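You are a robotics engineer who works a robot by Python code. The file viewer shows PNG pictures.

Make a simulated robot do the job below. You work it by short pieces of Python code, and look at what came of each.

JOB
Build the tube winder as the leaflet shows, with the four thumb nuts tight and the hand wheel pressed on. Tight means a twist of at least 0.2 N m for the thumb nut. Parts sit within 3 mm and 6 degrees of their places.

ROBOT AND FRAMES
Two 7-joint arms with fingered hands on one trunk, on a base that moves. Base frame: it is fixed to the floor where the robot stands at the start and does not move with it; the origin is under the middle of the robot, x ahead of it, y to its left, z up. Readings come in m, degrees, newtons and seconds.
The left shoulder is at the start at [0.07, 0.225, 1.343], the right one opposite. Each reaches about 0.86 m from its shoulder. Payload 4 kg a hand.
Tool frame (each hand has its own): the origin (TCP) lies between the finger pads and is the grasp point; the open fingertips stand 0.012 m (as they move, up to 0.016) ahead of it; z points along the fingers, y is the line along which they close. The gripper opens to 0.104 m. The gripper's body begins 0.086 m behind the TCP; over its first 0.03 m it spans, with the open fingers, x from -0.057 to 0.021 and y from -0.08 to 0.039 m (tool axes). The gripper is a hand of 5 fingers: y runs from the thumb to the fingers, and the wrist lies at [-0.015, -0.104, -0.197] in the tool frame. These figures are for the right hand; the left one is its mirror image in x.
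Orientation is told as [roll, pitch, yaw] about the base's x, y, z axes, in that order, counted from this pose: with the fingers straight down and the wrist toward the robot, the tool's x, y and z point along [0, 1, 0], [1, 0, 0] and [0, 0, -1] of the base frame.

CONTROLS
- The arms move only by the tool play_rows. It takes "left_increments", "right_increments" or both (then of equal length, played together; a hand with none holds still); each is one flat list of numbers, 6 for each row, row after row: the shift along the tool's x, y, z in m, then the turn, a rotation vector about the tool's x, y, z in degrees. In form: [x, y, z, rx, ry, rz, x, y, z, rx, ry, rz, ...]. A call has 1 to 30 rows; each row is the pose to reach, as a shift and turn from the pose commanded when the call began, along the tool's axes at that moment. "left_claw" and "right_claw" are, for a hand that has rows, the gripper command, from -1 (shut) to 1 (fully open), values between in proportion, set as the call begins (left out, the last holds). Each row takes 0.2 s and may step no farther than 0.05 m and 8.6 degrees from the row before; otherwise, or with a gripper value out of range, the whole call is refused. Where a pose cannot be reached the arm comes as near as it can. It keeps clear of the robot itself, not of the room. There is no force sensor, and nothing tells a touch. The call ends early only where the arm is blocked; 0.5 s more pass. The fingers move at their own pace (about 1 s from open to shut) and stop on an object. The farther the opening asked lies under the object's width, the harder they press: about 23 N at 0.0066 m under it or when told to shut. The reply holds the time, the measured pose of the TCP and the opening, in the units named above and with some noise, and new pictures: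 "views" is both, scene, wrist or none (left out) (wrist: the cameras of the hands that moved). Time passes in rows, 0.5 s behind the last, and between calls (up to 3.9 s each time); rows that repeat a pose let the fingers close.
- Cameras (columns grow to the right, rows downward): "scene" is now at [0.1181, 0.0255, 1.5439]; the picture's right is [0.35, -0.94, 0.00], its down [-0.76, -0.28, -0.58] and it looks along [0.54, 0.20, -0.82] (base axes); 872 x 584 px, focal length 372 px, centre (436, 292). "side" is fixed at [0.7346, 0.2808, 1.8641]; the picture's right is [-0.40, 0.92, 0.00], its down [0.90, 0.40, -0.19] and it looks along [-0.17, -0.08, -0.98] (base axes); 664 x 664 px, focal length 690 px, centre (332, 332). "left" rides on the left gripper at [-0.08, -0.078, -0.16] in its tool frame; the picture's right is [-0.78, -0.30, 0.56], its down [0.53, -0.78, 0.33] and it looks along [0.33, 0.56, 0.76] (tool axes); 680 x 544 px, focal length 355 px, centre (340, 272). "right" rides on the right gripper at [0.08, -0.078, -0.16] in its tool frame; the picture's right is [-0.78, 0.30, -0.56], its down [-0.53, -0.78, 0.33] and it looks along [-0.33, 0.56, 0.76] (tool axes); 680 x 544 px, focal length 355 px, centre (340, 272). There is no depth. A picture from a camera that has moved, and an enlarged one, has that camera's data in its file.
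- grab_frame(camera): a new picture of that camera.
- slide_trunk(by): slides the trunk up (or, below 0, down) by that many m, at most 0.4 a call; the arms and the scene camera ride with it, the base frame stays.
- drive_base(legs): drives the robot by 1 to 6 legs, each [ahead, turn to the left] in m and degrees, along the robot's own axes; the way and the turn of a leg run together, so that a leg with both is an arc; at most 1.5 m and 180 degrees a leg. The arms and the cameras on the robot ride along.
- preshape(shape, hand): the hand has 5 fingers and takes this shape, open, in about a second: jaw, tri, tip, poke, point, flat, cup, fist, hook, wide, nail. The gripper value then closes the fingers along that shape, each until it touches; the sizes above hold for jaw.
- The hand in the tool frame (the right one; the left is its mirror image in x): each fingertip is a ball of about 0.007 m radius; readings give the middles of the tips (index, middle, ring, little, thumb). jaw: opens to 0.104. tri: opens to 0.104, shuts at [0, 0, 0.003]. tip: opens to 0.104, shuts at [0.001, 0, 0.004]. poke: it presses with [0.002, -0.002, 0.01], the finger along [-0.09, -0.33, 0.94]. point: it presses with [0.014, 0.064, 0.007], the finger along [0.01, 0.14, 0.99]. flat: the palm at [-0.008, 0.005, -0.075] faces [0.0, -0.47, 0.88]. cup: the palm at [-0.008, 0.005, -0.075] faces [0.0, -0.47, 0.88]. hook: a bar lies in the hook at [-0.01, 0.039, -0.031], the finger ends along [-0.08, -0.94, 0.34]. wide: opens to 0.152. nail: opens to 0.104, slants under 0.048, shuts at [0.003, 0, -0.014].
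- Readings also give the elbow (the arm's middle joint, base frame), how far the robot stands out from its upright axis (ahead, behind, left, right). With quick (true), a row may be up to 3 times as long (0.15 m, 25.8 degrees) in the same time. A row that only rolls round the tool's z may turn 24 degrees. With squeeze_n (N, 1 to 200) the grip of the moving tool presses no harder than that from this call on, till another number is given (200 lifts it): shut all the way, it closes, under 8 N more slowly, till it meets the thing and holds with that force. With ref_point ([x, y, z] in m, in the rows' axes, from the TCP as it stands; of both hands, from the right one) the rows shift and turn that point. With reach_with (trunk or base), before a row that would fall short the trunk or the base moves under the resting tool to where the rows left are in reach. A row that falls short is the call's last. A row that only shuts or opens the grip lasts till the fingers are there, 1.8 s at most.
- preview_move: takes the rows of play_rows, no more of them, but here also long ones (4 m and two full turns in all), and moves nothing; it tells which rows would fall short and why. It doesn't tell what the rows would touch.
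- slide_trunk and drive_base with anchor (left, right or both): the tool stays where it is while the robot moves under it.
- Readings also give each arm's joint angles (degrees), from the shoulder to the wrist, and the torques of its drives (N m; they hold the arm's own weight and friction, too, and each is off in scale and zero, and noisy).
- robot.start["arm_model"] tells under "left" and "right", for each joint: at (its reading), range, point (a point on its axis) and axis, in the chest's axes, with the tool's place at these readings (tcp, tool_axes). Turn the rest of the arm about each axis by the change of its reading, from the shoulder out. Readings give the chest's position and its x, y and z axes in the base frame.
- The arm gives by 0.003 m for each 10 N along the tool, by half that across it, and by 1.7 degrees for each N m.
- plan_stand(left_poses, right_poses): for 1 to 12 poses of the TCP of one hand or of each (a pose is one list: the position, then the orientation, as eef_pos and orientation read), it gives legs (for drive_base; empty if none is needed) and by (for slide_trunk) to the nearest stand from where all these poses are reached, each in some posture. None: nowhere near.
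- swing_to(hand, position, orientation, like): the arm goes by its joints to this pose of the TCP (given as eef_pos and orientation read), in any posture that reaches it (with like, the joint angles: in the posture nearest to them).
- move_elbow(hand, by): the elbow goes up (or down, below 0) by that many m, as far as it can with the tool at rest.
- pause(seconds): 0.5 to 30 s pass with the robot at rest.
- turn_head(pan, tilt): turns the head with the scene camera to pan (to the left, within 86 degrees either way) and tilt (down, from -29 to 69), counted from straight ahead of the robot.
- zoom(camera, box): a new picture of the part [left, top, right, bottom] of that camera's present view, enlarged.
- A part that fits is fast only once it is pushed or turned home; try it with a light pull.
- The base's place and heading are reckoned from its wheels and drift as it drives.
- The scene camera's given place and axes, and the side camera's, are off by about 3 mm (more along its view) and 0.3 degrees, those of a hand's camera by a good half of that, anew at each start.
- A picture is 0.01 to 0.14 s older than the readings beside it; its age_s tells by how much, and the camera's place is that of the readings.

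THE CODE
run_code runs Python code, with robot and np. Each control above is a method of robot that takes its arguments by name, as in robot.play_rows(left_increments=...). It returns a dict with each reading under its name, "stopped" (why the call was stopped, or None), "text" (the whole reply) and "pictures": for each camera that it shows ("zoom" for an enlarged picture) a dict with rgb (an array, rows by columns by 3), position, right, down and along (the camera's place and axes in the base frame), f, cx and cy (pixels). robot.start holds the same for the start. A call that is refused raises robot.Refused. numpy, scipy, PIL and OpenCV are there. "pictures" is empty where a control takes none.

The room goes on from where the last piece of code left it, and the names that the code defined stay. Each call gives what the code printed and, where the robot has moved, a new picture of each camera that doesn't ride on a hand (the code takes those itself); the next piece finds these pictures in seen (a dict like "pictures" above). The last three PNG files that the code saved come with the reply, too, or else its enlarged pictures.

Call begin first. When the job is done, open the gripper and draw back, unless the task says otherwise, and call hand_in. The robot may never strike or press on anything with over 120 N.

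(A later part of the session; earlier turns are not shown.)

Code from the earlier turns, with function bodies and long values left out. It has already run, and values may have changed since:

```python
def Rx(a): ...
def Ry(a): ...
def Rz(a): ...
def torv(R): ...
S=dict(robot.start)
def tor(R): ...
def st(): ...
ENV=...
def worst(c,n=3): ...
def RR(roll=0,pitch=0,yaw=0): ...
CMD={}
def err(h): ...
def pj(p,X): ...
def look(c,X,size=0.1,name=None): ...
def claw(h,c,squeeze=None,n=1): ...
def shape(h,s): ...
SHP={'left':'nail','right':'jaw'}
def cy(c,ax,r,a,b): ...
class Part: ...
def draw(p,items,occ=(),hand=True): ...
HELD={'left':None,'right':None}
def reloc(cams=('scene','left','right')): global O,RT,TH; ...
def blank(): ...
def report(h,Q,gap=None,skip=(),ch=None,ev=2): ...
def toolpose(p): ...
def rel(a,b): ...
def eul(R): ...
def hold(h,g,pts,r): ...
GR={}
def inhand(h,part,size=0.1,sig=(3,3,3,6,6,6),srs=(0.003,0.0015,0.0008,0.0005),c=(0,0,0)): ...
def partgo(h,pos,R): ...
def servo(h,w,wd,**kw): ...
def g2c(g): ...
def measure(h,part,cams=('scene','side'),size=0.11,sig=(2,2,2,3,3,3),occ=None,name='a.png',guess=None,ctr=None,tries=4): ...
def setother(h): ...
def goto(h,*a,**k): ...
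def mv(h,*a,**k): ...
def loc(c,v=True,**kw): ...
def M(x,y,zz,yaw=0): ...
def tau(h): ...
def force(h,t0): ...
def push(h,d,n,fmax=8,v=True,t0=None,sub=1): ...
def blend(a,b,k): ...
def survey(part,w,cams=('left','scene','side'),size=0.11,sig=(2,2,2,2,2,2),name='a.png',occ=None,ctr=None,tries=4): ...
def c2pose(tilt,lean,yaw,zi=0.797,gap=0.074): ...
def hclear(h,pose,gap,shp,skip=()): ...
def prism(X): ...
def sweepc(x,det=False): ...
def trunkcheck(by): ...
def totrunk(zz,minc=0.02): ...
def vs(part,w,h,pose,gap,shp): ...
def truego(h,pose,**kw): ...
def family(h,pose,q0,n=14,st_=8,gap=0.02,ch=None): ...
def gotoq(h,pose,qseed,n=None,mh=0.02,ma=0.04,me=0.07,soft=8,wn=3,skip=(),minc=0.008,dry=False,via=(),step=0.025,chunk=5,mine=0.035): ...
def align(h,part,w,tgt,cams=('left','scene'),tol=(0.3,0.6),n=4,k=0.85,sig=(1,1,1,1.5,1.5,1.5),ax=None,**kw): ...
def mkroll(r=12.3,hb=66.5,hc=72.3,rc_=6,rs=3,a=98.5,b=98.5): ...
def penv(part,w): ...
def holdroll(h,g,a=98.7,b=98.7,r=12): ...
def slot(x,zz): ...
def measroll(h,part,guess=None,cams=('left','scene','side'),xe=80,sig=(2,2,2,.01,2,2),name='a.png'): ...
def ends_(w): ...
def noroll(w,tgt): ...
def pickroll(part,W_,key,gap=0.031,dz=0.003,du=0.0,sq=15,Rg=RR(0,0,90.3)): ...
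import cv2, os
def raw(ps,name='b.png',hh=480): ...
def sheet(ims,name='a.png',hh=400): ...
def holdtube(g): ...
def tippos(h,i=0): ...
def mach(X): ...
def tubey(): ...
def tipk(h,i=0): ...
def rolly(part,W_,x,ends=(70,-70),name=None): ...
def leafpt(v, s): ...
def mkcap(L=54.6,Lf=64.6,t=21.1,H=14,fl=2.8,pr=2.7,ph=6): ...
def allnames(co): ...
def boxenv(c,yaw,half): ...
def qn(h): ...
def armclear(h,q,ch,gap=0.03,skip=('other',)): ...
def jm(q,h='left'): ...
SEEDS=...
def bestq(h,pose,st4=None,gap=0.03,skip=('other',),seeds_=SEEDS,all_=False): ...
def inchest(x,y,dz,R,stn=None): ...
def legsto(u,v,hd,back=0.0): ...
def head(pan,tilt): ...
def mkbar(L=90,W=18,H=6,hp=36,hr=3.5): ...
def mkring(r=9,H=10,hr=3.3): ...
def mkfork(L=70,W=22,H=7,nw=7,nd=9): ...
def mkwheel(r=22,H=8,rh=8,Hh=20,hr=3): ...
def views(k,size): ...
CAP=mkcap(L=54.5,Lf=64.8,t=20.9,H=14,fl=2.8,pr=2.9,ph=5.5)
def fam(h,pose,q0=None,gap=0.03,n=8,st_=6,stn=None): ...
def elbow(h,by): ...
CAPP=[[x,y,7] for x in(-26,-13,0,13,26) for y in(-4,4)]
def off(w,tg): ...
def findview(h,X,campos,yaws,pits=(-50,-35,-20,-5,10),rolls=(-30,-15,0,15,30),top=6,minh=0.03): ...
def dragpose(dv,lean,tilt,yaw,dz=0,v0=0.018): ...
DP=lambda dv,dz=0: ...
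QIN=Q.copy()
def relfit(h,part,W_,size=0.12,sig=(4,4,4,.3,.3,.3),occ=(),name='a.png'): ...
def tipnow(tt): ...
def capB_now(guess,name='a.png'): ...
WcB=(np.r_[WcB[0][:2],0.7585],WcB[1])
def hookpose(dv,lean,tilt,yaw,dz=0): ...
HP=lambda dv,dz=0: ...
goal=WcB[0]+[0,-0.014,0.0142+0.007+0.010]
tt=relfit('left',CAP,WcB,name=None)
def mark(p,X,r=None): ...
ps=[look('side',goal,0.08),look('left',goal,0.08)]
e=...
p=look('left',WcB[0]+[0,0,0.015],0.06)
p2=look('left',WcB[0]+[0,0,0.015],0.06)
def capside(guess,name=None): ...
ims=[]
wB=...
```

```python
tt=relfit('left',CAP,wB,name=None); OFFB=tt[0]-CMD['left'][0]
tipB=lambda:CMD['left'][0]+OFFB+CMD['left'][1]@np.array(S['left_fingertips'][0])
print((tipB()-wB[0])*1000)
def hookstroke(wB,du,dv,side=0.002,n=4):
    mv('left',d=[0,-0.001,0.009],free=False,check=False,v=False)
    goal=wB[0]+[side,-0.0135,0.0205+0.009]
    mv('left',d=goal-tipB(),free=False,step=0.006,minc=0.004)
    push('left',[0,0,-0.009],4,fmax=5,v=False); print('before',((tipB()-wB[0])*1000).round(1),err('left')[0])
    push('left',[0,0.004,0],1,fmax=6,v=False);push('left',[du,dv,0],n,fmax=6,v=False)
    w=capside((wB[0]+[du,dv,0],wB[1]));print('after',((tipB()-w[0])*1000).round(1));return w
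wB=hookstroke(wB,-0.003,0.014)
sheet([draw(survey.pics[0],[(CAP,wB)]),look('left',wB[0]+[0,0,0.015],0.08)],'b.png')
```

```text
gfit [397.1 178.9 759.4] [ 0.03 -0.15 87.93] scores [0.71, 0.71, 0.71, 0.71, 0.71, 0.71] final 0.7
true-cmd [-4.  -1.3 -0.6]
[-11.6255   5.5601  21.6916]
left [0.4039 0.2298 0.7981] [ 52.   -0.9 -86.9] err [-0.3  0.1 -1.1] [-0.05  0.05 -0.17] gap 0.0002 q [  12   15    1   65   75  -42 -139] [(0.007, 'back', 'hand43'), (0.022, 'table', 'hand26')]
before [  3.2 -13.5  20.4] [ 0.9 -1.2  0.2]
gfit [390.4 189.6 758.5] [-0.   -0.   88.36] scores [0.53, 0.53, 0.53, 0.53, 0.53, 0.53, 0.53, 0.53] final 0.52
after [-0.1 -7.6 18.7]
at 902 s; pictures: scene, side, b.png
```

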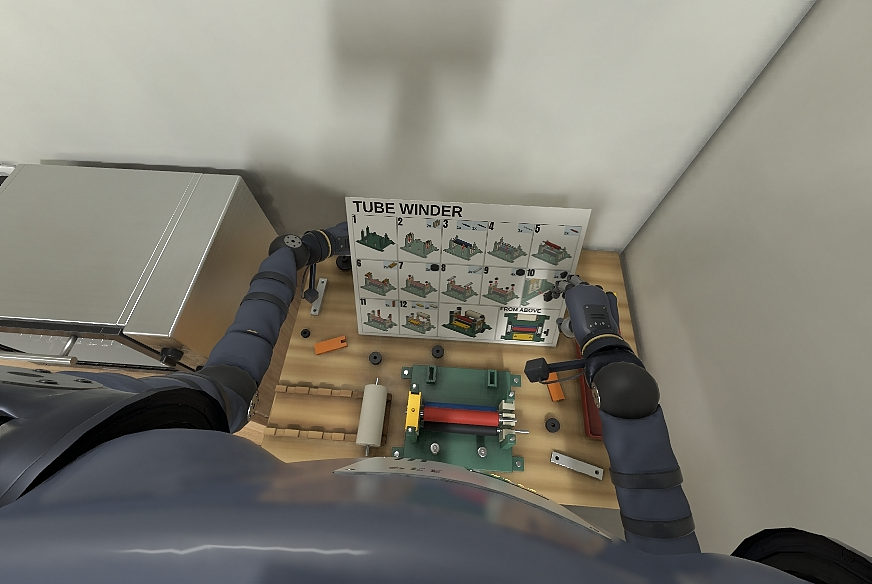

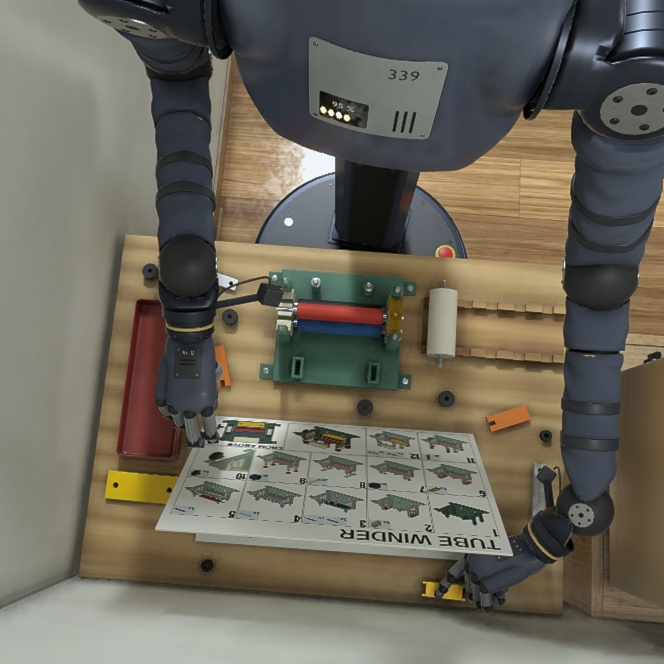

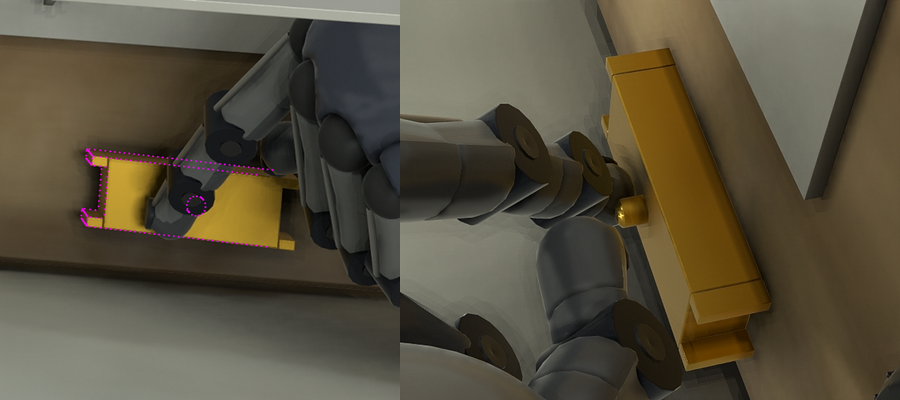

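```python
for cu,cv in ((0.372,0.215),(0.368,0.225),(0.372,0.235),(0.366,0.235),(0.375,0.25)):
    res=[]
    for lean in (5,10,15,20):
      for pit in (0,-4,-8):
        for yaw in (-10,-2,8):
          R=Rz(yaw)@Rx(-lean)@RR(0,pit,0);gp=np.array([cu,cv,0.7585+0.0135])
          wv=worst(hclear('left',(gp,R),0.028,'tri',('other','table')),3);res.append((wv[0][0],lean,pit,yaw,wv))
    res.sort(key=lambda r:-r[0]);print(cu,cv);[print('   ',r) for r in res[:3]]
blank()
```

```text
0.372 0.215
    (-0.0083, 20, 0, 8, [(-0.0083, 'back', 29), (-0.0065, 'leaf', 3), (0.0195, 'gus', 3)])
    (-0.0087, 15, 0, 8, [(-0.0087, 'back', 29), (-0.0035, 'leaf', 3), (0.0038, 'gus', 3)])
    (-0.0102, 15, -4, 8, [(-0.0102, 'leaf', 3), (-0.0061, 'back', 29), (-0.0002, 'gus', 3)])
0.368 0.225
    (-0.0057, 10, 0, 8, [(-0.0057, 'leaf', 0), (-0.0051, 'back', 29), (-0.0025, 'gus', 3)])
    (-0.0068, 15, 0, 8, [(-0.0068, 'leaf', 3), (-0.0047, 'back', 29), (0.0131, 'gus', 3)])
    (-0.0096, 5, 0, -2, [(-0.0096, 'leaf', 3), (-0.0079, 'back', 29), (-0.0041, 'gus', 3)])
0.372 0.235
    (-0.0066, 10, -4, 8, [(-0.0066, 'back', 29), (-0.0062, 'leaf', 3), (0.0044, 'gus', 3)])
    (-0.0085, 20, 0, 8, [(-0.0085, 'back', 29), (-0.0063, 'leaf', 3), (0.0157, 'wheel', 45)])
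    (-0.0088, 15, 0, 8, [(-0.0088, 'back', 29), (-0.0032, 'leaf', 3), (0.0189, 'wheel', 45)])
0.366 0.235
    (-0.0047, 10, 0, 8, [(-0.0047, 'leaf', 3), (-0.0032, 'back', 29), (0.0072, 'gus', 3)])
    (-0.0084, 15, 0, 8, [(-0.0084, 'leaf', 3), (-0.0028, 'back', 29), (0.015, 'wheel', 45)])
    (-0.0112, 5, 0, -2, [(-0.0112, 'leaf', 3), (-0.006, 'back', 29), (0.0059, 'gus', 3)])
0.375 0.25
    (-0.0074, 5, -8, 8, [(-0.0074, 'back', 29), (-0.005, 'leaf', 3), (0.0023, 'gus', 3)])
    (-0.0094, 10, -8, 8, [(-0.0094, 'leaf', 3), (-0.007, 'back', 29), (0.0142, 'wheel', 20)])
    (-0.0094, 15, -4, 8, [(-0.0094, 'back', 29), (-0.0072, 'leaf', 3), (0.0142, 'wheel', 20)])
at 902 s; pictures: a.png
```

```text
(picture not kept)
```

```python
for i in range(2):
    d=tipB()-wB[0]
    push('left',[-0.003+0.6*(0.001-d[0])*0,0.011,0],3,fmax=6,v=False)
    wB=capside((wB[0]+[-0.003,0.011,0],wB[1]));print(((tipB()-wB[0])*1000).round(1))
mv('left',d=[0,-0.002,0.012],free=False,check=False,v=False)
mv('left',d=[-0.003,0.02,0.02],free=False,minc=0.004)
wB=capside(wB,name='a.png')
for lean in (30,35,40,45):
  for yaw in (-6,0,6):
    R=Rz(eul(wB[1])[2]-90+yaw)@Ry(-lean)@RR(0,0,-90); gp=wB[0]+[0,0,0.0085]-R@[0,0,0.0035]; print(lean,yaw,worst(hclear('left',(gp,R),0.074,'tip',('other','table')),4))
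```

```text
gfit [387.4 204.1 758.5] [-0.   -0.   90.88] scores [0.52, 0.52, 0.52, 0.52, 0.52, 0.52, 0.52, 0.52] final 0.5
[ 1.5 -8.1 19. ]
gfit [384.8 212.2 758.5] [-0.   -0.   91.67] scores [0.62, 0.62, 0.62, 0.62, 0.62, 0.62, 0.62, 0.62] final 0.61
[ 0.4 -7.3 20.1]
left [0.3919 0.2878 0.8211] [ 52.   -0.9 -86.9] err [ 1.  -1.4  0.1] [-0.06  0.15 -0.17] gap 0.0957 q [   9   21    5   69   79  -47 -138] [(0.012, 'oven', 'hand0'), (0.017, 'back', 'hand19')]
gfit [383.5 215.3 758.5] [-0.   -0.   91.14] scores [0.61, 0.61, 0.61, 0.61, 0.61, 0.61, 0.61, 0.61] final 0.6
30 -6 [(0.0083, 'back', 45), (0.0224, 'wheel', 17), (0.033, 'gus', 22), (0.0608, 'leaf', 1)]
30 0 [(0.0067, 'back', 43), (0.0189, 'wheel', 17), (0.0341, 'gus', 22), (0.0495, 'leaf', 3)]
30 6 [(0.0042, 'back', 43), (0.0162, 'wheel', 17), (0.0323, 'leaf', 3), (0.0362, 'gus', 22)]
35 -6 [(0.0137, 'back', 45), (0.0206, 'wheel', 17), (0.0312, 'gus', 22), (0.0576, 'leaf', 1)]
35 0 [(0.0119, 'back', 43), (0.0172, 'wheel', 17), (0.0317, 'gus', 22), (0.0458, 'leaf', 1)]
35 6 [(0.0094, 'back', 43), (0.0147, 'wheel', 17), (0.0313, 'leaf', 3), (0.0334, 'gus', 22)]
40 -6 [(0.0188, 'wheel', 17), (0.0192, 'back', 45), (0.0297, 'gus', 22), (0.0554, 'leaf', 1)]
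40 0 [(0.0155, 'wheel', 17), (0.0172, 'back', 43), (0.0296, 'gus', 22), (0.0426, 'leaf', 1)]
40 6 [(0.0131, 'wheel', 17), (0.0146, 'back', 43), (0.0295, 'leaf', 1), (0.0305, 'gus', 23)]
45 -6 [(0.017, 'wheel', 17), (0.0212, 'back', 19), (0.0284, 'gus', 22), (0.0417, 'barL', 3)]
45 0 [(0.0138, 'wheel', 17), (0.0225, 'back', 43), (0.0277, 'gus', 22), (0.0403, 'leaf', 1)]
45 6 [(0.0115, 'wheel', 17), (0.0199, 'back', 43), (0.0262, 'leaf', 1), (0.0281, 'gus', 23)]
at 908 s; pictures: scene, side, a.png
```

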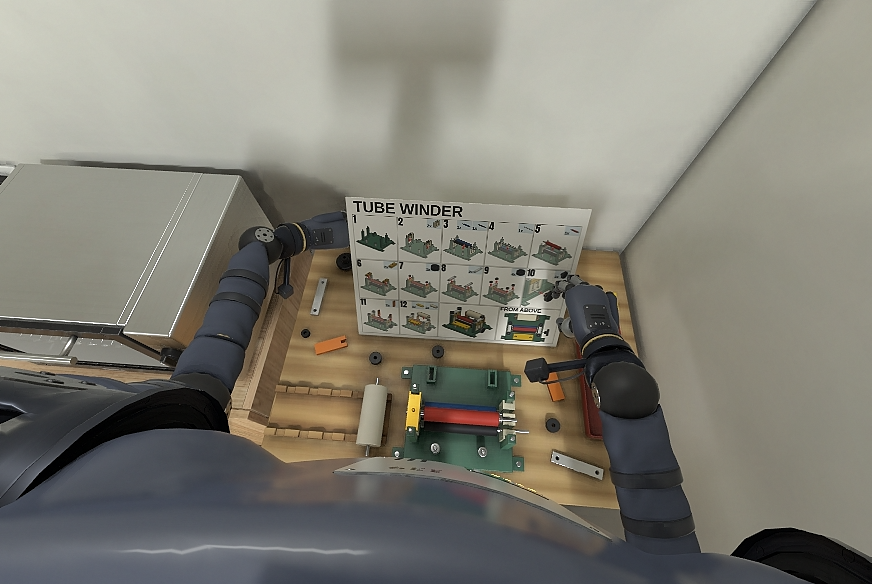

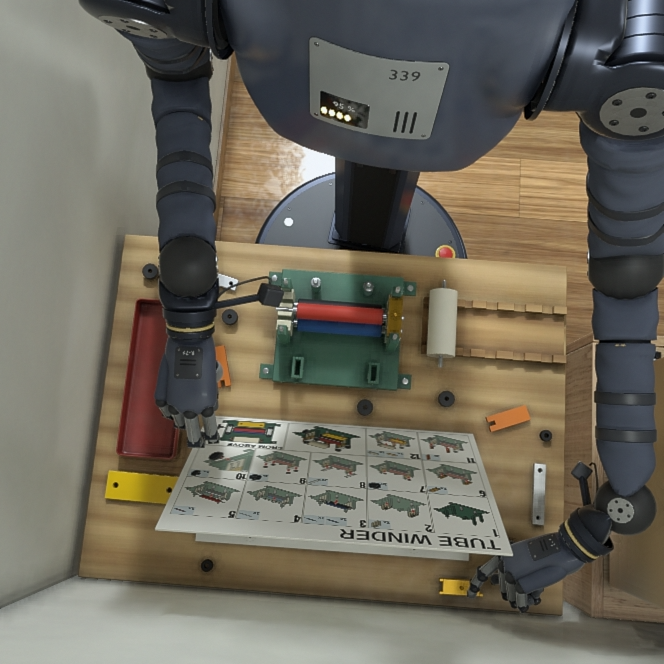

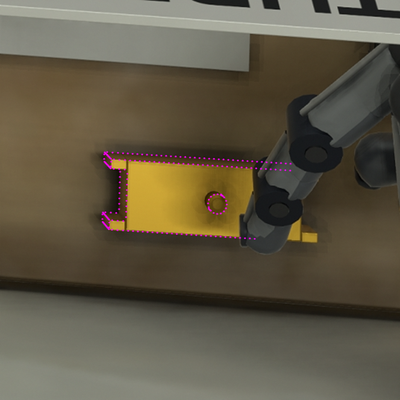

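```python
RB=Rz(eul(wB[1])[2]-90)@Ry(-39)@RR(0,0,-90); gB=wB[0]+[0.001,0,0.0085]-RB@[0,0,0.0035]
p1=(gB+[-0.004,0.04,0.055],RB)
print(worst(hclear('left',p1,0.104,'tip',('other',)),3),worst(hclear('left',p1,0.0,'point',('other',)),3))
mv('left',*p1,step=0.008,astep=3,minc=0.005)
shape('left','tip'); claw('left',g2c(0.076),n=5); print(S['left_fingertips'],S['left_finger_gap'])
mv('left',gB-OFFB+[0,0.002,0.024],RB,step=0.008,minc=0.005)
tt=relfit('left',CAP,wB)
ft=np.array(S['left_fingertips']); print([((tt[0]+tt[1]@ft[i]-wB[0])*1000).round(1) for i in (0,4)])
sheet([mark(look('side',wB[0],0.12),[tt[0]+tt[1]@ft[i] for i in (0,4)])],'b.png',hh=600)
```

```text
[(0.0188, 'back', 43), (0.041, 'oven', 0), (0.0525, 'wheel', 19)] [(0.0188, 'back', 43), (0.041, 'oven', 0), (0.0509, 'table', 26)]
left [0.3782 0.2551 0.8247] [ 39.   -0.  -88.9] err [-1.  -1.1 -0.1] [-0.1  -0.1  -0.14] gap 0.0957 q [  12   23   -2   73   68  -54 -116] [(0.019, 'back', 'hand43'), (0.028, 'oven', 'fore1')]
[[0.0003, 0.045, 0.0039], [0.009, -0.0043, -0.0477], [0.0253, -0.008, -0.0552], [0.0366, -0.0079, -0.0617], [-0.0001, -0.0455, 0.0028]] 0.0764
left [0.3863 0.2185 0.7943] [ 39.    0.  -88.9] err [-0.2 -0.6  0.1] [ 0.1   0.   -0.14] gap 0.0764 q [  15   19   -5   67   66  -50 -119] [(0.012, 'back', 'hand43'), (0.023, 'table', 'hand26')]
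gfit [386.3 216.3 760. ] [-0.17 -0.13 91.03] scores [0.8, 0.8, 0.8, 0.8, 0.79, 0.79] final 0.79
true-cmd [-3.  -2.2 -1.2]
[array([  3.3, -44. ,  31.8]), array([ 0.7, 46.5, 32.4])]
at 913 s; pictures: scene, side, a.png, b.png
```

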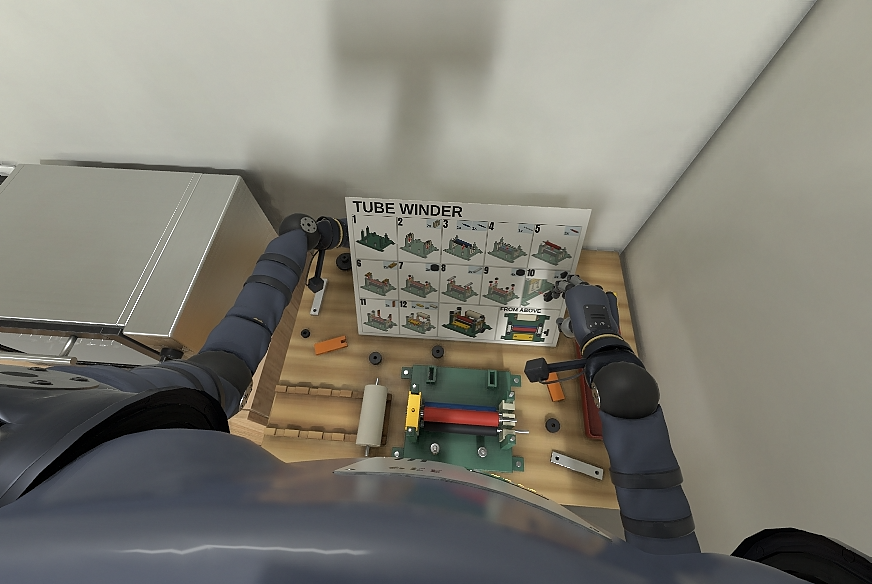

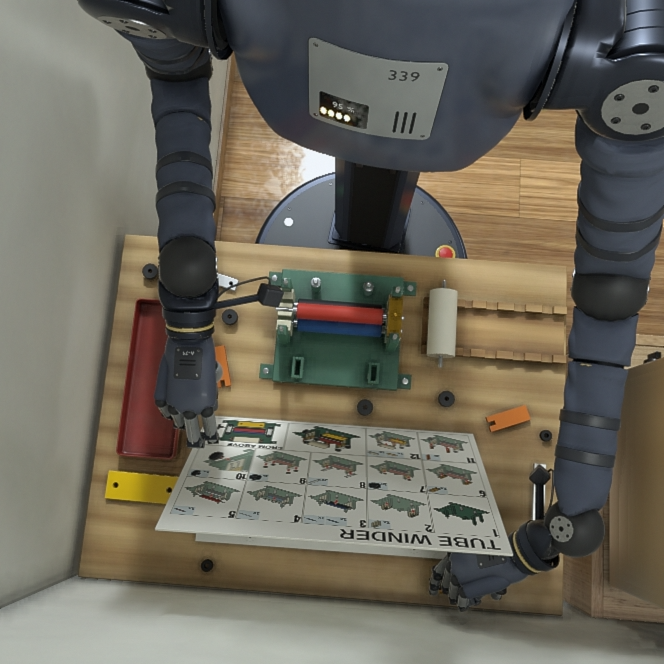

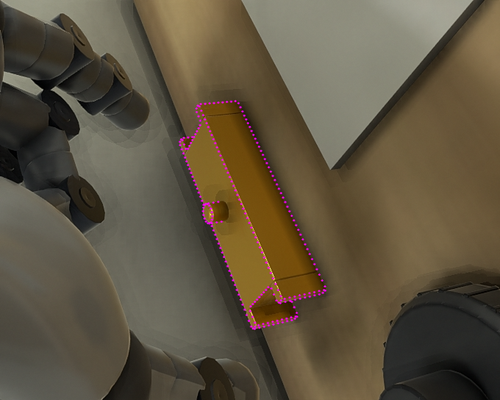

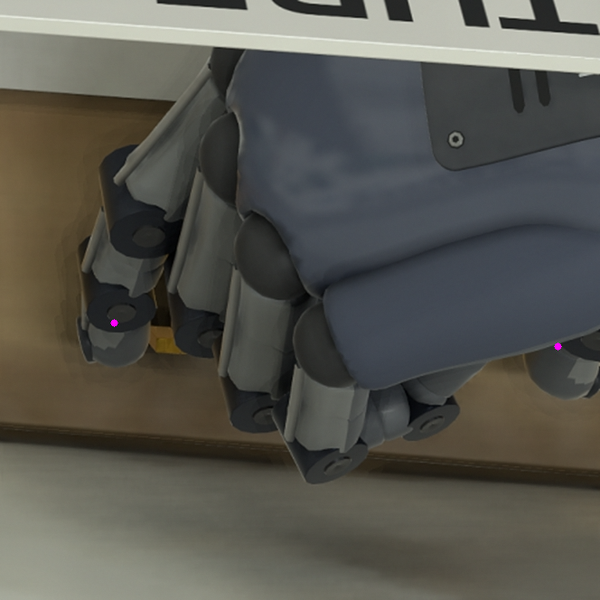

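```python
mv('left',d=[-0.002,-0.001,-0.010],free=False,check=False,v=False,step=0.004)
print(push('left',[0,0,-0.0125],5,fmax=3.5))
p0=look('left',wB[0],0.12)
print(claw('left',-1,squeeze=10,n=4),S['left_fingertips'])
p1_=look('left',wB[0],0.12)
mv('left',d=[0,0,0.012],free=False,check=False,v=False,step=0.003)
print(S['left_finger_gap'])
GR['left']=rel((gB,RB),wB); hold('left',GR['left'],CAPP,8)
g2,im=inhand('left',CAP,c=(0,0,0.007),size=0.12)
sheet([p0,p1_,im])
```

```text
2.5 [-0.0, 0.0, 0.0] [0.7, -0.9, -0.6]
5.0 [2.0, 0.6, -1.7] [-0.2, -0.4, -1.0]
7.5 [2.1, 0.4, -1.7] [-0.6, -0.3, 0.3]
10.0 [2.4, 0.5, -1.7] [-0.1, -0.3, 0.4]
12.5 [4.9, 1.0, -3.8] [-0.5, -0.2, -0.0]
True
0.0508 [[-0.0001, 0.0334, 0.0038], [0.0087, -0.0041, -0.0534], [0.0244, -0.0066, -0.0608], [0.0356, -0.0079, -0.0672], [0.0006, -0.0328, 0.0031]]
0.0502
inhand [-4.6  0.2 13. ] [-148.02   -0.84  -89.84] moved [1.5 0.2 3.5] [-0.9  7.   0.1]
at 921 s; pictures: scene, side, a.png
```

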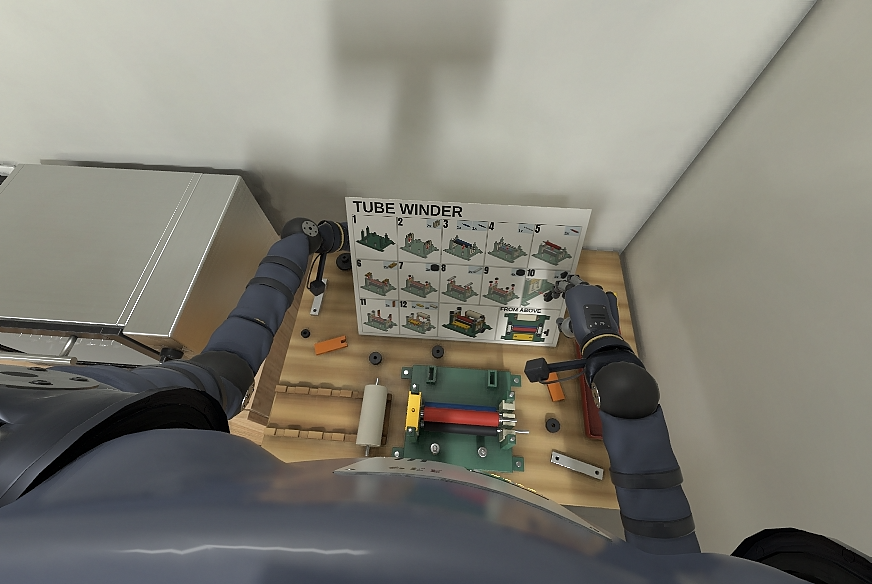

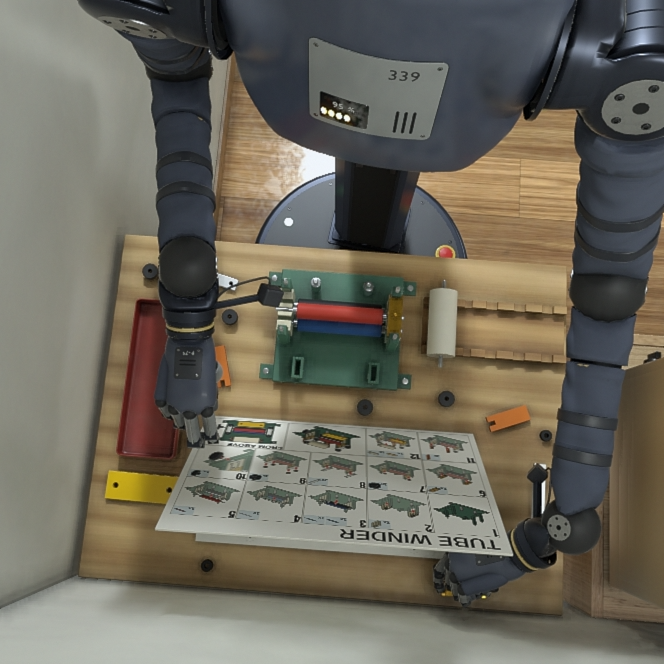

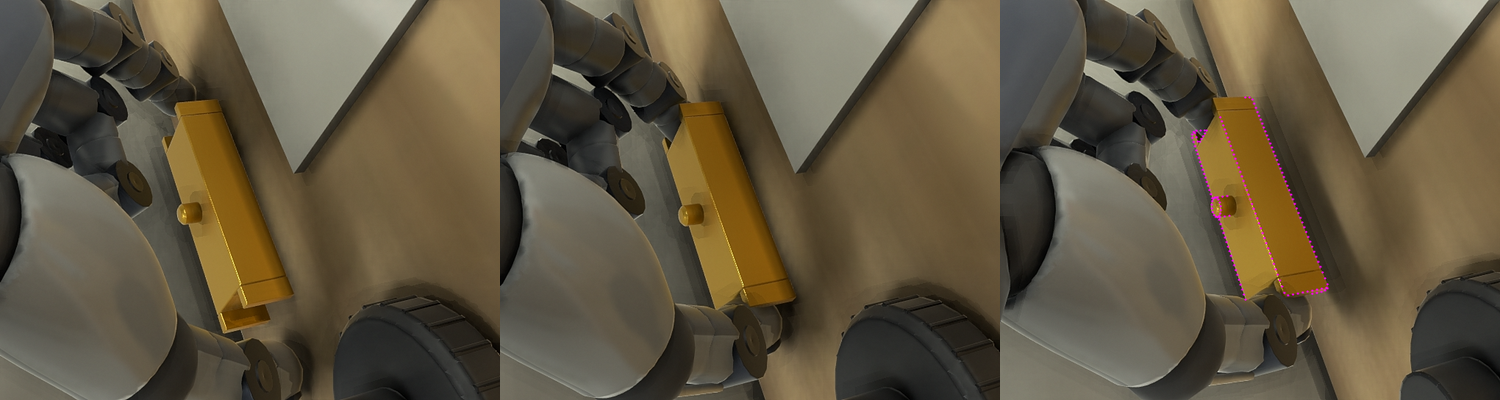

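```python
hold('left',g2,CAPP,8)
mv('left',d=[-0.005,0.03,0.04],step=0.008,minc=0.005,free=False)
SPOT=(np.array([0.066,0.275,0.7585]),Rz(90))
tp=partgo('left',SPOT[0]+[0,0,0.09],SPOT[1]); print(tp[0],tor(tp[1]) if False else eul(tp[1]))
b=bestq('left',tp,seeds_=[[-26,25,14,123,70,-70,-90]]);print(b)
Q=gotoq('left',tp,b[1],dry=True,via=[QIN[15],QIN[11],QIN[6]],n=22)
report('left',Q,ev=3); blank()
```

```text
left [0.3793 0.2475 0.8238] [ 39.    0.  -88.9] err [-0.1  0.3 -0.2] [-0.11  0.1  -0.22] gap 0.0502 q [  12   23   -3   73   67  -53 -115] [(0.018, 'back', 'hand43'), (0.03, 'oven', 'fore1')]
[0.0631 0.275  0.8619] [-179.26  -31.98    0.19]
(88.84168280825494, array([ -46.,   19.,   19.,  126.,   68.,  -57., -111.]), (0.052, 'oven', 'fore6'), 18)
planq left n 22 cost 261 ik 0.0 [(0.018, 'leaf', 'hand8'), (0.022, 'back', 'hand43')] qend [ -46   20   19  126   69  -57 -111] want [ -46   19   19  126   68  -57 -111]
0 [0.379 0.247 0.823] [ 39.  -0. -89.] plan elb [-0.04  0.36  1.03] | mn [  12   23   -3   73   67  -53 -115] [-0.04  0.36  1.03] [(0.018, 'back', 'hand43'), (0.03, 'oven', 'fore1')] 0.13
3 [0.341 0.292 0.862] [ 52. -14. -66.] plan elb [-0.15  0.33  1.  ] | mn [  -7   14   11   92   70  -31 -115] [-0.15  0.34  1.  ] [(0.025, 'leaf', 'hand11'), (0.044, 'oven', 'hand0')] 0.09
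6 [0.327 0.334 0.98 ] [ 70. -14. -64.] plan elb [-0.19  0.34  1.  ] | mn [ -15   13   18  110   66  -25 -116] [-0.19  0.34  1.  ] [(0.045, 'oven', 'fore4'), (0.051, 'leaf', 'hand23')] 0.07
9 [0.307 0.343 1.053] [ 79. -10. -66.] plan elb [-0.21  0.34  1.01] | mn [ -18   13   22  122   61  -28 -114] [-0.21  0.34  1.01] [(0.066, 'oven', 'fore4'), (0.07, 'leaf', 'hand22')] 0.06
12 [0.275 0.34  1.044] [ 75.  -4. -67.] plan elb [-0.24  0.34  1.01] | mn [ -22   13   24  127   57  -34 -111] [-0.24  0.34  1.02] [(0.071, 'oven', 'hand3'), (0.075, 'leaf', 'hand25')] 0.06
15 [0.229 0.327 0.992] [ 64.   1. -72.] plan elb [-0.27  0.35  1.03] | mn [ -29   14   24  129   56  -42 -108] [-0.27  0.35  1.03] [(0.067, 'oven', 'hand3'), (0.071, 'leaf', 'hand27')] 0.06
18 [0.167 0.305 0.932] [ 50.   3. -79.] plan elb [-0.3   0.37  1.05] | mn [ -37   17   22  129   60  -49 -107] [-0.3   0.37  1.05] [(0.068, 'oven', 'hand1'), (0.071, 'leaf', 'hand26')] 0.06
21 [0.091 0.28  0.879] [ 37.   2. -87.] plan elb [-0.33  0.39  1.08] | mn [ -44   19   19  127   66  -55 -109] [-0.33  0.39  1.08] [(0.054, 'oven', 'hand0'), (0.094, 'leaf', 'held')] 0.06
22 [0.063 0.275 0.862] [ 32.   1. -89.] plan elb [-0.34  0.39  1.09] | mn [ -46   20   19  126   69  -57 -111] [-0.34  0.39  1.09] [(0.05, 'oven', 'hand0'), (0.073, 'rails', 'held')] 0.07
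at 922 s; pictures: scene, side, a.png
```

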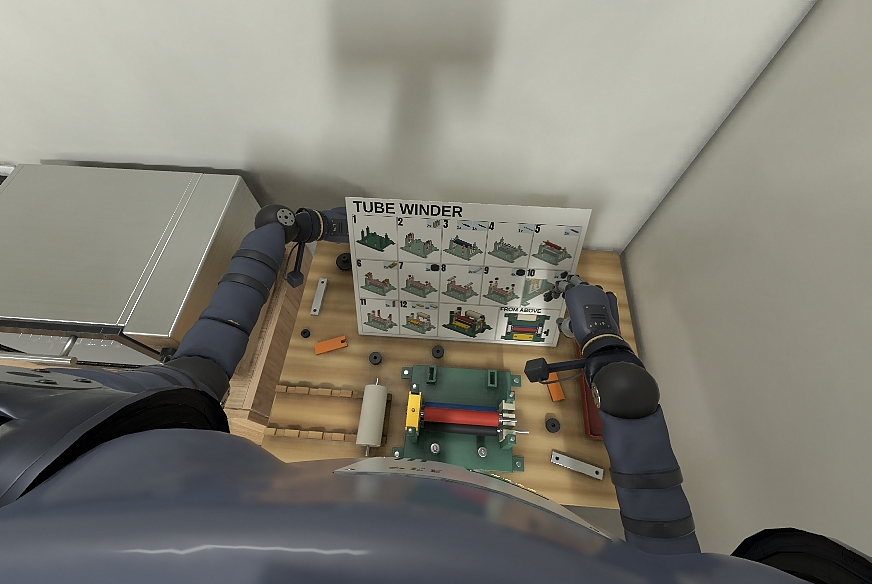

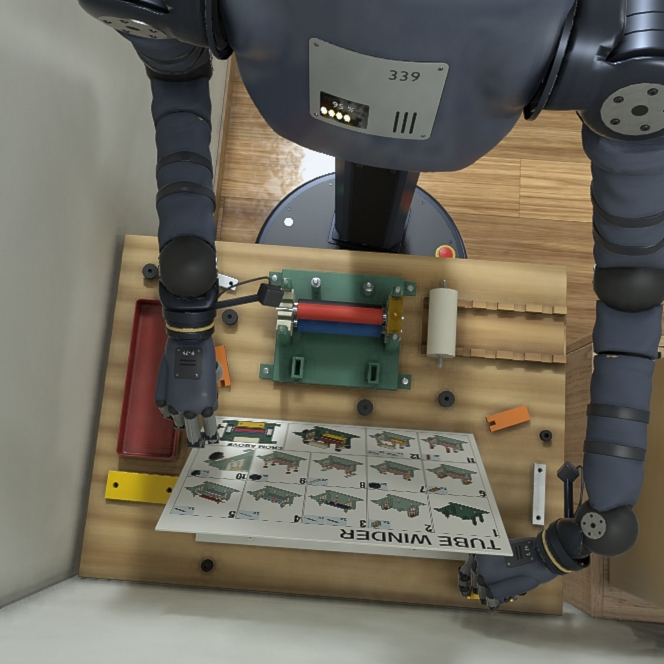

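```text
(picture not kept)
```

```python
QOUT=Q.copy()
gotoq('left',tp,b[1],via=[QIN[15],QIN[11],QIN[6]],n=22,step=0.02)
print(S['left_finger_gap'])
w=measure('left',CAP,cams=('scene','side'),sig=(2,2,2,4,4,4)); print(w[0],eul(w[1]))
tp2=partgo('left',SPOT[0],SPOT[1]); print(worst(hclear('left',tp2,0.06,'tip',('other','table')),4),bestq('left',tp2,seeds_=[qn('left')]))
```

```text
planq left n 22 cost 261 ik 0.0 [(0.018, 'leaf', 'hand8'), (0.022, 'back', 'hand43')] qend [ -46   20   19  126   69  -57 -111] want [ -46   19   19  126   68  -57 -111]
0.0497
gfit [ 63.7 275.  848.5] [-3.13 -0.62 90.29] scores [0.74, 0.74, 0.74, 0.73] final 0.7
[0.0637 0.275  0.8485] [-3.13 -0.62 90.29]
[(0.0131, 'rails', 25), (0.0281, 'oven', 0), (0.0289, 'orangeL', 19), (0.0374, 'paper', 22)] (70.0, array([ -39.,   18.,   12.,  108.,   70.,  -53., -121.]), (0.03, 'oven', 'fore6'), 27)
at 936 s; pictures: scene, side, a.png
```

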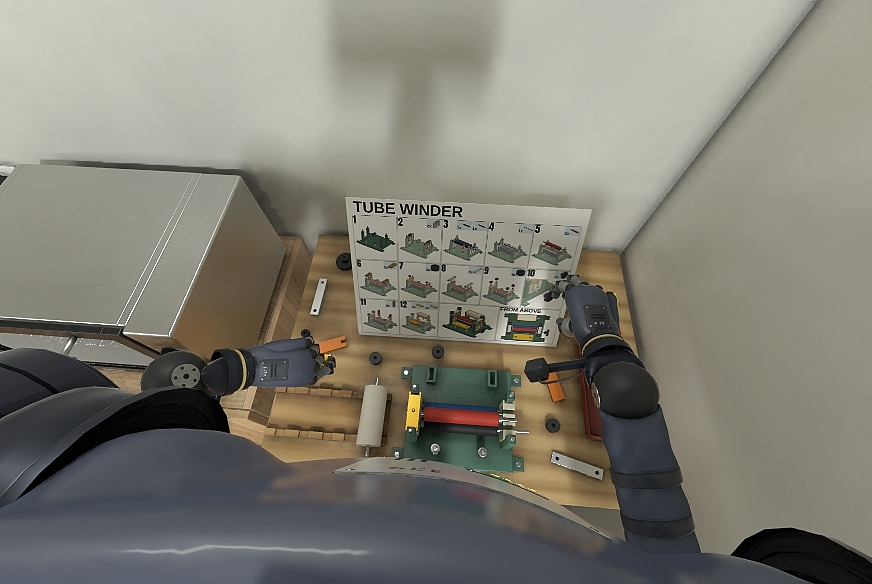

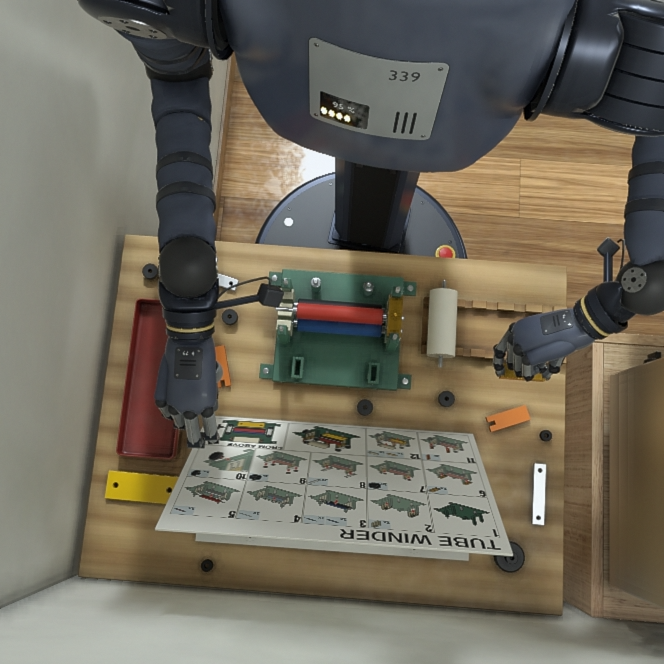

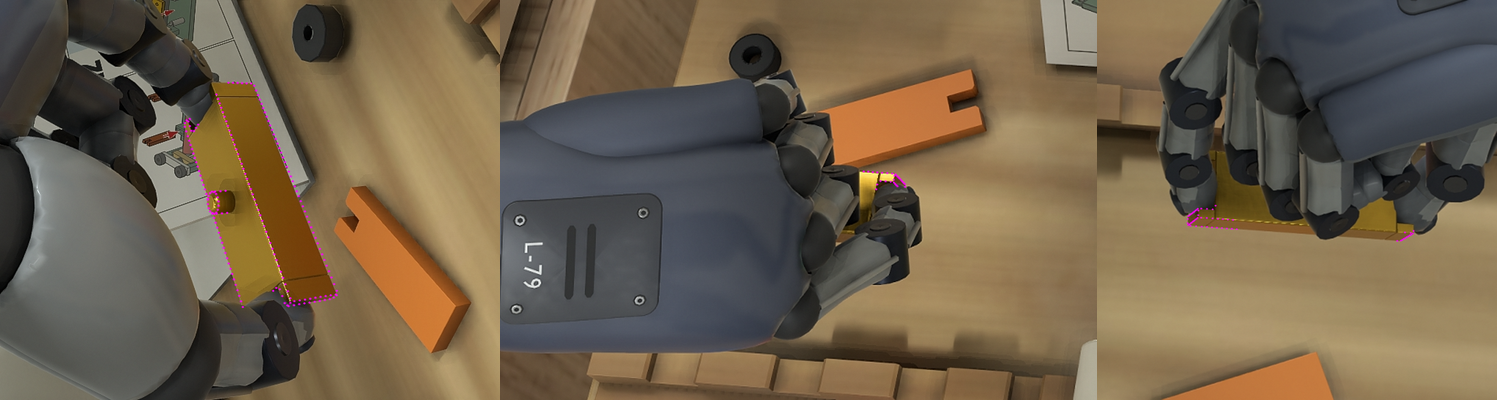

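```python
SPOT=(np.array([0.068,0.262,0.7585]),Rz(90))
tg=(SPOT[0]+[0,0,0.012],SPOT[1])
servo('left',w,tg,step=0.01,check=True,minc=0.004)
w=measure('left',CAP,cams=('scene','side'),name=None); print(off(w,SPOT))
servo('left',w,(SPOT[0]+[0,0,0.005],SPOT[1]),v=False)
print(push('left',[0,0,-0.005],4,fmax=3))
print(claw('left',g2c(0.075),n=5)); HELD['left']=None
mv('left',d=[-0.008,0,0.02],free=False,check=False,v=False,step=0.005)
mv('left',d=[-0.0,0,0.08],free=False,v=False)
wB=survey(CAP,SPOT,cams=('left','scene','side'),sig=(2,2,.3,.01,.01,2),occ=[],size=0.1)
```

```text
left [0.0681 0.2622 0.7838] [ 28.8   0.  -89.7] err [-0.5  0.9  0.2] [-0.13  0.03 -0.18] gap 0.0496 q [ -39   18   12  111   68  -54 -117] [(0.012, 'table', 'held'), (0.023, 'rails', 'hand24')]
gfit [ 67.4 261.9 770.8] [-0.5  -0.19 90.03] scores [0.74, 0.74, 0.74, 0.74] final 0.73
(array([-0.6 , -0.09, 12.34]), array([ 0.19, -0.5 ,  0.03]))
1.2 [-0.0, 0.0, 0.0] [-0.4, 0.2, 0.8]
2.5 [-0.9, 1.2, 0.8] [0.8, 1.3, -0.9]
3.8 [-1.0, -0.4, 0.0] [1.1, 1.3, -0.1]
5.0 [1.1, 0.8, -2.6] [-0.8, 0.9, 0.6]
True
0.0729
gfit [ 68.1 262.8 759. ] [-0.    0.   89.66] scores [0.74, 0.74, 0.74, 0.74] final 0.74
at 945 s; pictures: scene, side, a.png
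```

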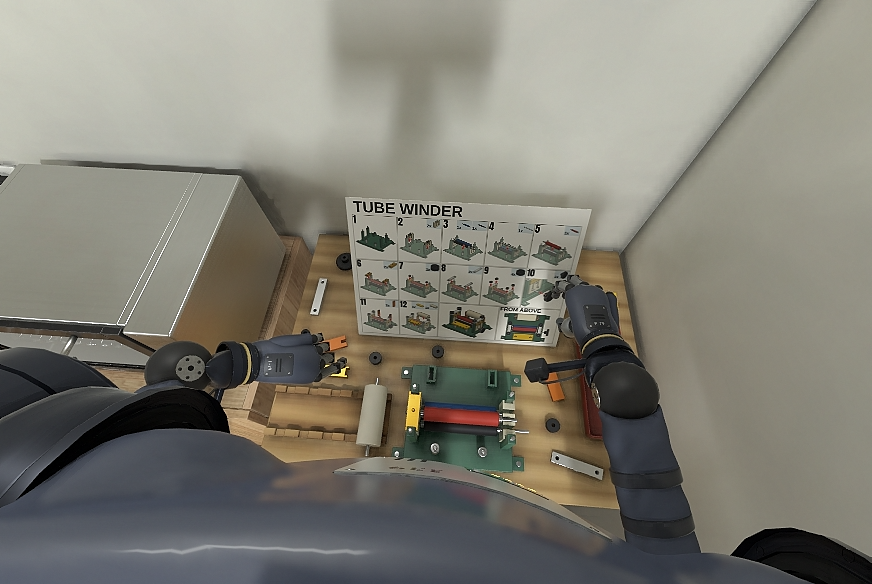

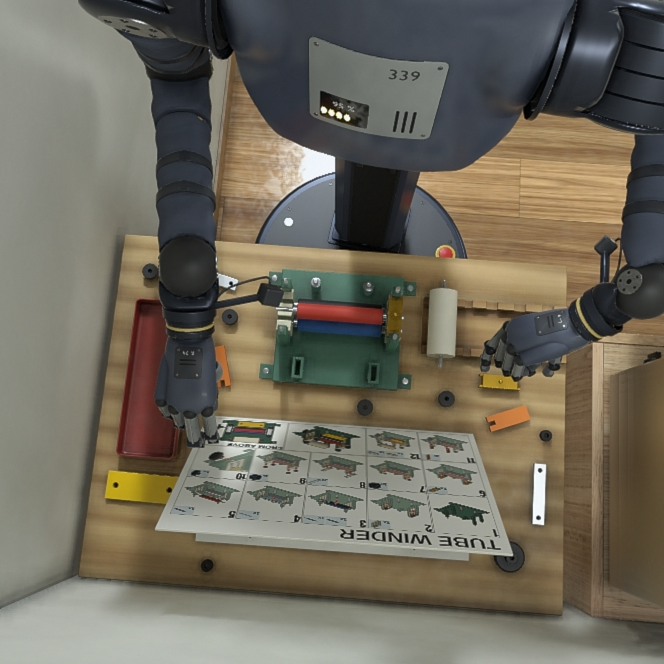

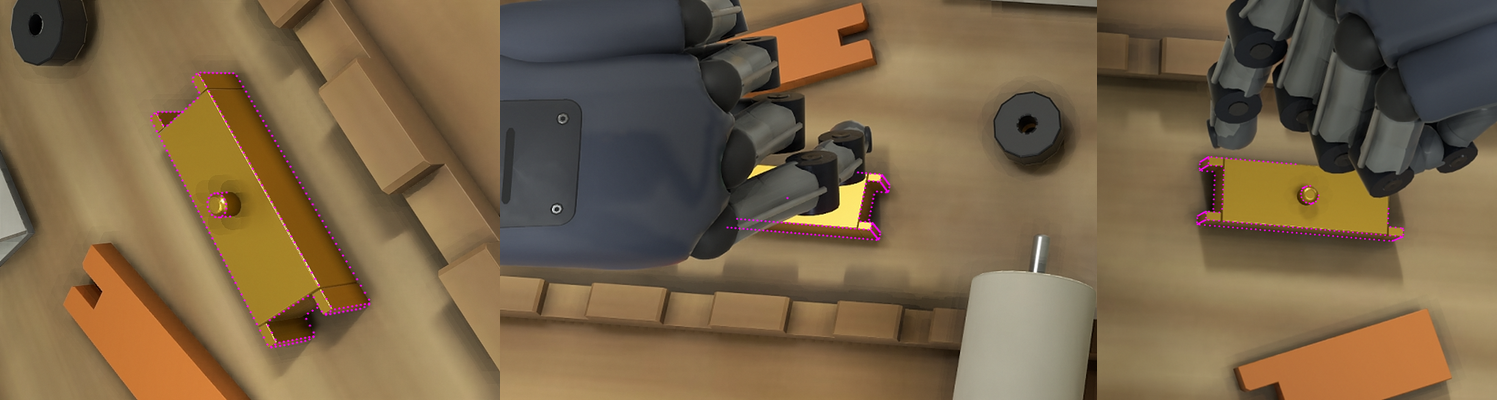

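```python
def pickflat(h,part,W_,Rg,zt,gap,key=None,sq=15,dxy=(0,0),shp='tri',up=0.03,size=0.1,sig=(1.5,1.5,.3,.01,.01,1.5),cams=None,via=(),fmax=3.5,pre=0.07,hover=0.022):
    "W_: part pose; Rg: tool axes; zt: TCP height over the part's origin"
    o=np.array([dxy[0],dxy[1],zt]);gp=W_[0]+o;f=ENV.pop(key,None) if key else None
    print('grasp clearance',worst(hclear(h,(gp,Rg),gap,shp,('other',)),3),bestq(h,(gp,Rg),seeds_=[qn(h)]+SEEDS)[1:])
    if f:ENV[key]=f
    if SHP[h]!=shp: shape(h,shp)
    claw(h,g2c(gap),n=3)
    if pre: goto(h,(gp+[0,0,pre],Rg),via=via)
    if key:ENV.pop(key,None)
    truego(h,(gp+[0,0,hover],Rg),step=0.01,v=False,minc=0.004)
    wk=survey(part,W_,cams=(h,),sig=sig,occ=[],size=size,name='b.png');tp=toolpose(survey.pics[0]);print('hand rel',((tp[0]-wk[0]-o)*1000).round(1),'yaw off',torv(wk[1]@W_[1].T).round(1))
    d=wk[0]+o-tp[0];d[2]=W_[0][2]+zt-tp[0][2]
    mv(h,d=[d[0],d[1],d[2]+0.014],free=False,check=False,v=False,step=0.005);ok=push(h,[0,0,-0.014],5,fmax=fmax,v=False)
    print('down',ok,err(h)[0],'gap',claw(h,-1,squeeze=sq,n=3),S[h+'_fingertips'])
    GR[h]=rel((gp,Rg),W_);mv(h,d=[0,0,up],step=0.006,free=False,check=False,v=False);print('gap',S[h+'_finger_gap'])
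mv('left',d=[0,0,0.03],free=False,v=False)
totrunk(1.41); reloc(('scene',))
ENV['capB']=penv(CAP,wB)
pickflat('left',CAP,wB,RR(0,0,-0.3),0.0125,0.030,key='capB')
hold('left',GR['left'],CAPP,8)
g2,im=inhand('left',CAP,c=(0,0,0.007)); sheet([im])
```

```text
trunk by 0.09 (0.038, 'leaf', 'hand33')
t 949.3 chest [-0.2432  0.0352  1.409 ] head -7.64 stopped None
left [0.0611 0.2619 0.9915] [ 28.3  -0.1 -89.9] gap 0.0729 tip q [-44.9, 21.2, 20.6, 132.8, 66.4, -64.1, -99.9] elb [-0.329  0.397  1.179]
right [ 0.1736 -0.1634  1.0087] [  0.1 -24.9   2.6] gap 0.033 tri q [-20.1, 11.5, -14.8, 124.5, -6.4, -41.0, 13.3] elb [-0.306 -0.247  1.099]
trunk stopped: None
scene 112 dp [ 0.2 -0.3  0. ] dr [0.01 0.   0.  ] 0.04
reloc yaw 0.004 t [ 0.2 -0.3  0. ]
grasp clearance [(-0.0015, 'rails', 20), (0.0025, 'table', 26), (0.0074, 'orangeL', 31)] (array([-31.,  25., -17.,  97., -21., -31.,  54.]), (0.068, 'torso', 'up3'), 35)
plan left n 14 cost 96 ik 0.0 [(0.053, 'rails', 'hand19'), (0.055, 'capB', 'hand26')] qend [-39  11   0 113  -3 -38  19]
true-cmd [-0.4 -0.7  0. ] [-0.   -0.07  0.16]
gfit [ 68.3 262.7 758.9] [ 0.    0.   89.69] scores [0.8, 0.8, 0.8, 0.8] final 0.78
hand rel [ 0.7  0.3 21.7] yaw off [-0.  0.  0.]
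down True [ 0.5 -0.8  0.2] gap 0.015 [[-0.0094, 0.0137, 0.0044], [0.0086, 0.0142, 0.004], [0.0246, -0.0069, -0.0591], [0.036, -0.0078, -0.0657], [0.0004, -0.0177, 0.0036]]
gap 0.0144
inhand [ 0.2 -2.2 14.2] [-179.82    0.42    0.3 ] moved [ 0.2 -2.2  1.7] [0.2 0.4 0.3]
at 969 s; pictures: scene, side, b.png, a.png
```

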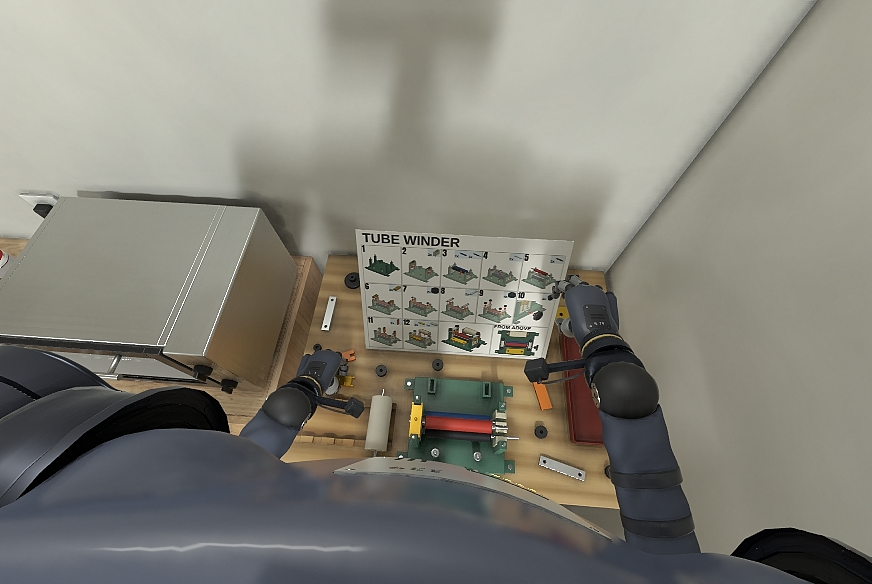

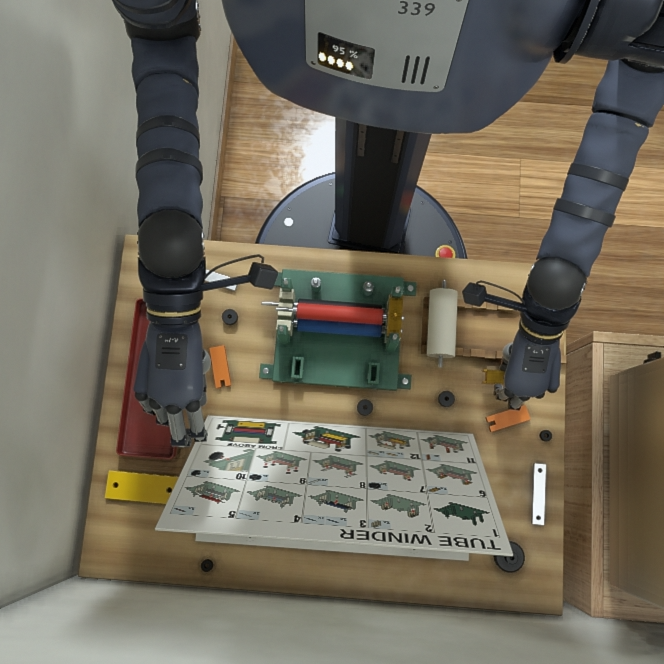

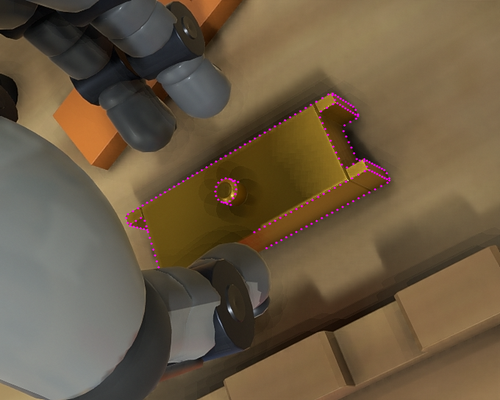

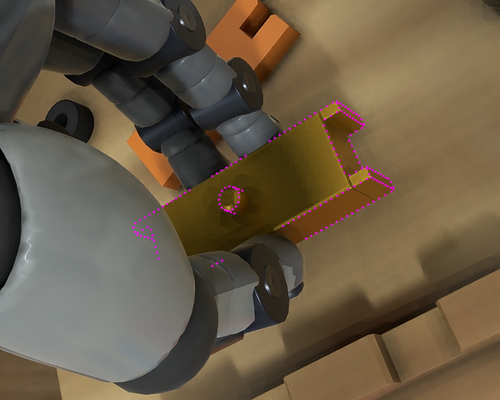

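```python
hold('left',g2,CAPP,8)
mv('left',d=[0,0,0.04],free=False,v=False,check=False)
tg=M(-0.4,-84,135,0); tp=partgo('left',*tg); print(eul(tp[1]),bestq('left',tp))
goto('left',tp)
st()
w=measure('left',CAP,cams=('scene','side')); print(off(w,tg))
```

```text
[179.83   0.42   0.54] (100.0, array([ 26.,  21., -85., 108.,  26., -52.,   3.]), (0.064, 'torso', 'up3'), 36)
plan left n 14 cost 45 ik 0.0 [(0.02, 'postR', 'held'), (0.04, 'other', 'hand1')] qend [  9  17 -66 108  25 -59 -16]
t 976.0 chest [-0.2432  0.0352  1.4108] head -7.64 stopped None
left [-0.0088 -0.0858  0.9074] [ -0.4  -0.2 -89.6] gap 0.014 tri q [9.0, 17.2, -66.3, 107.7, 25.3, -59.4, -16.1] elb [-0.076  0.32   1.096]
right [ 0.1741 -0.1637  1.0087] [  0.1 -24.9   2.6] gap 0.033 tri q [-20.1, 11.5, -14.8, 124.5, -6.4, -40.9, 13.3] elb [-0.304 -0.248  1.1  ]
gfit [-12.2 -83.5 892.9] [0.35 1.19 0.07] scores [0.74, 0.74, 0.74, 0.74] final 0.71
(array([-3.54, -0.02, -0.13]), array([ 0.34,  1.2 , -0.17]))
at 976 s; pictures: scene, side, a.png
```

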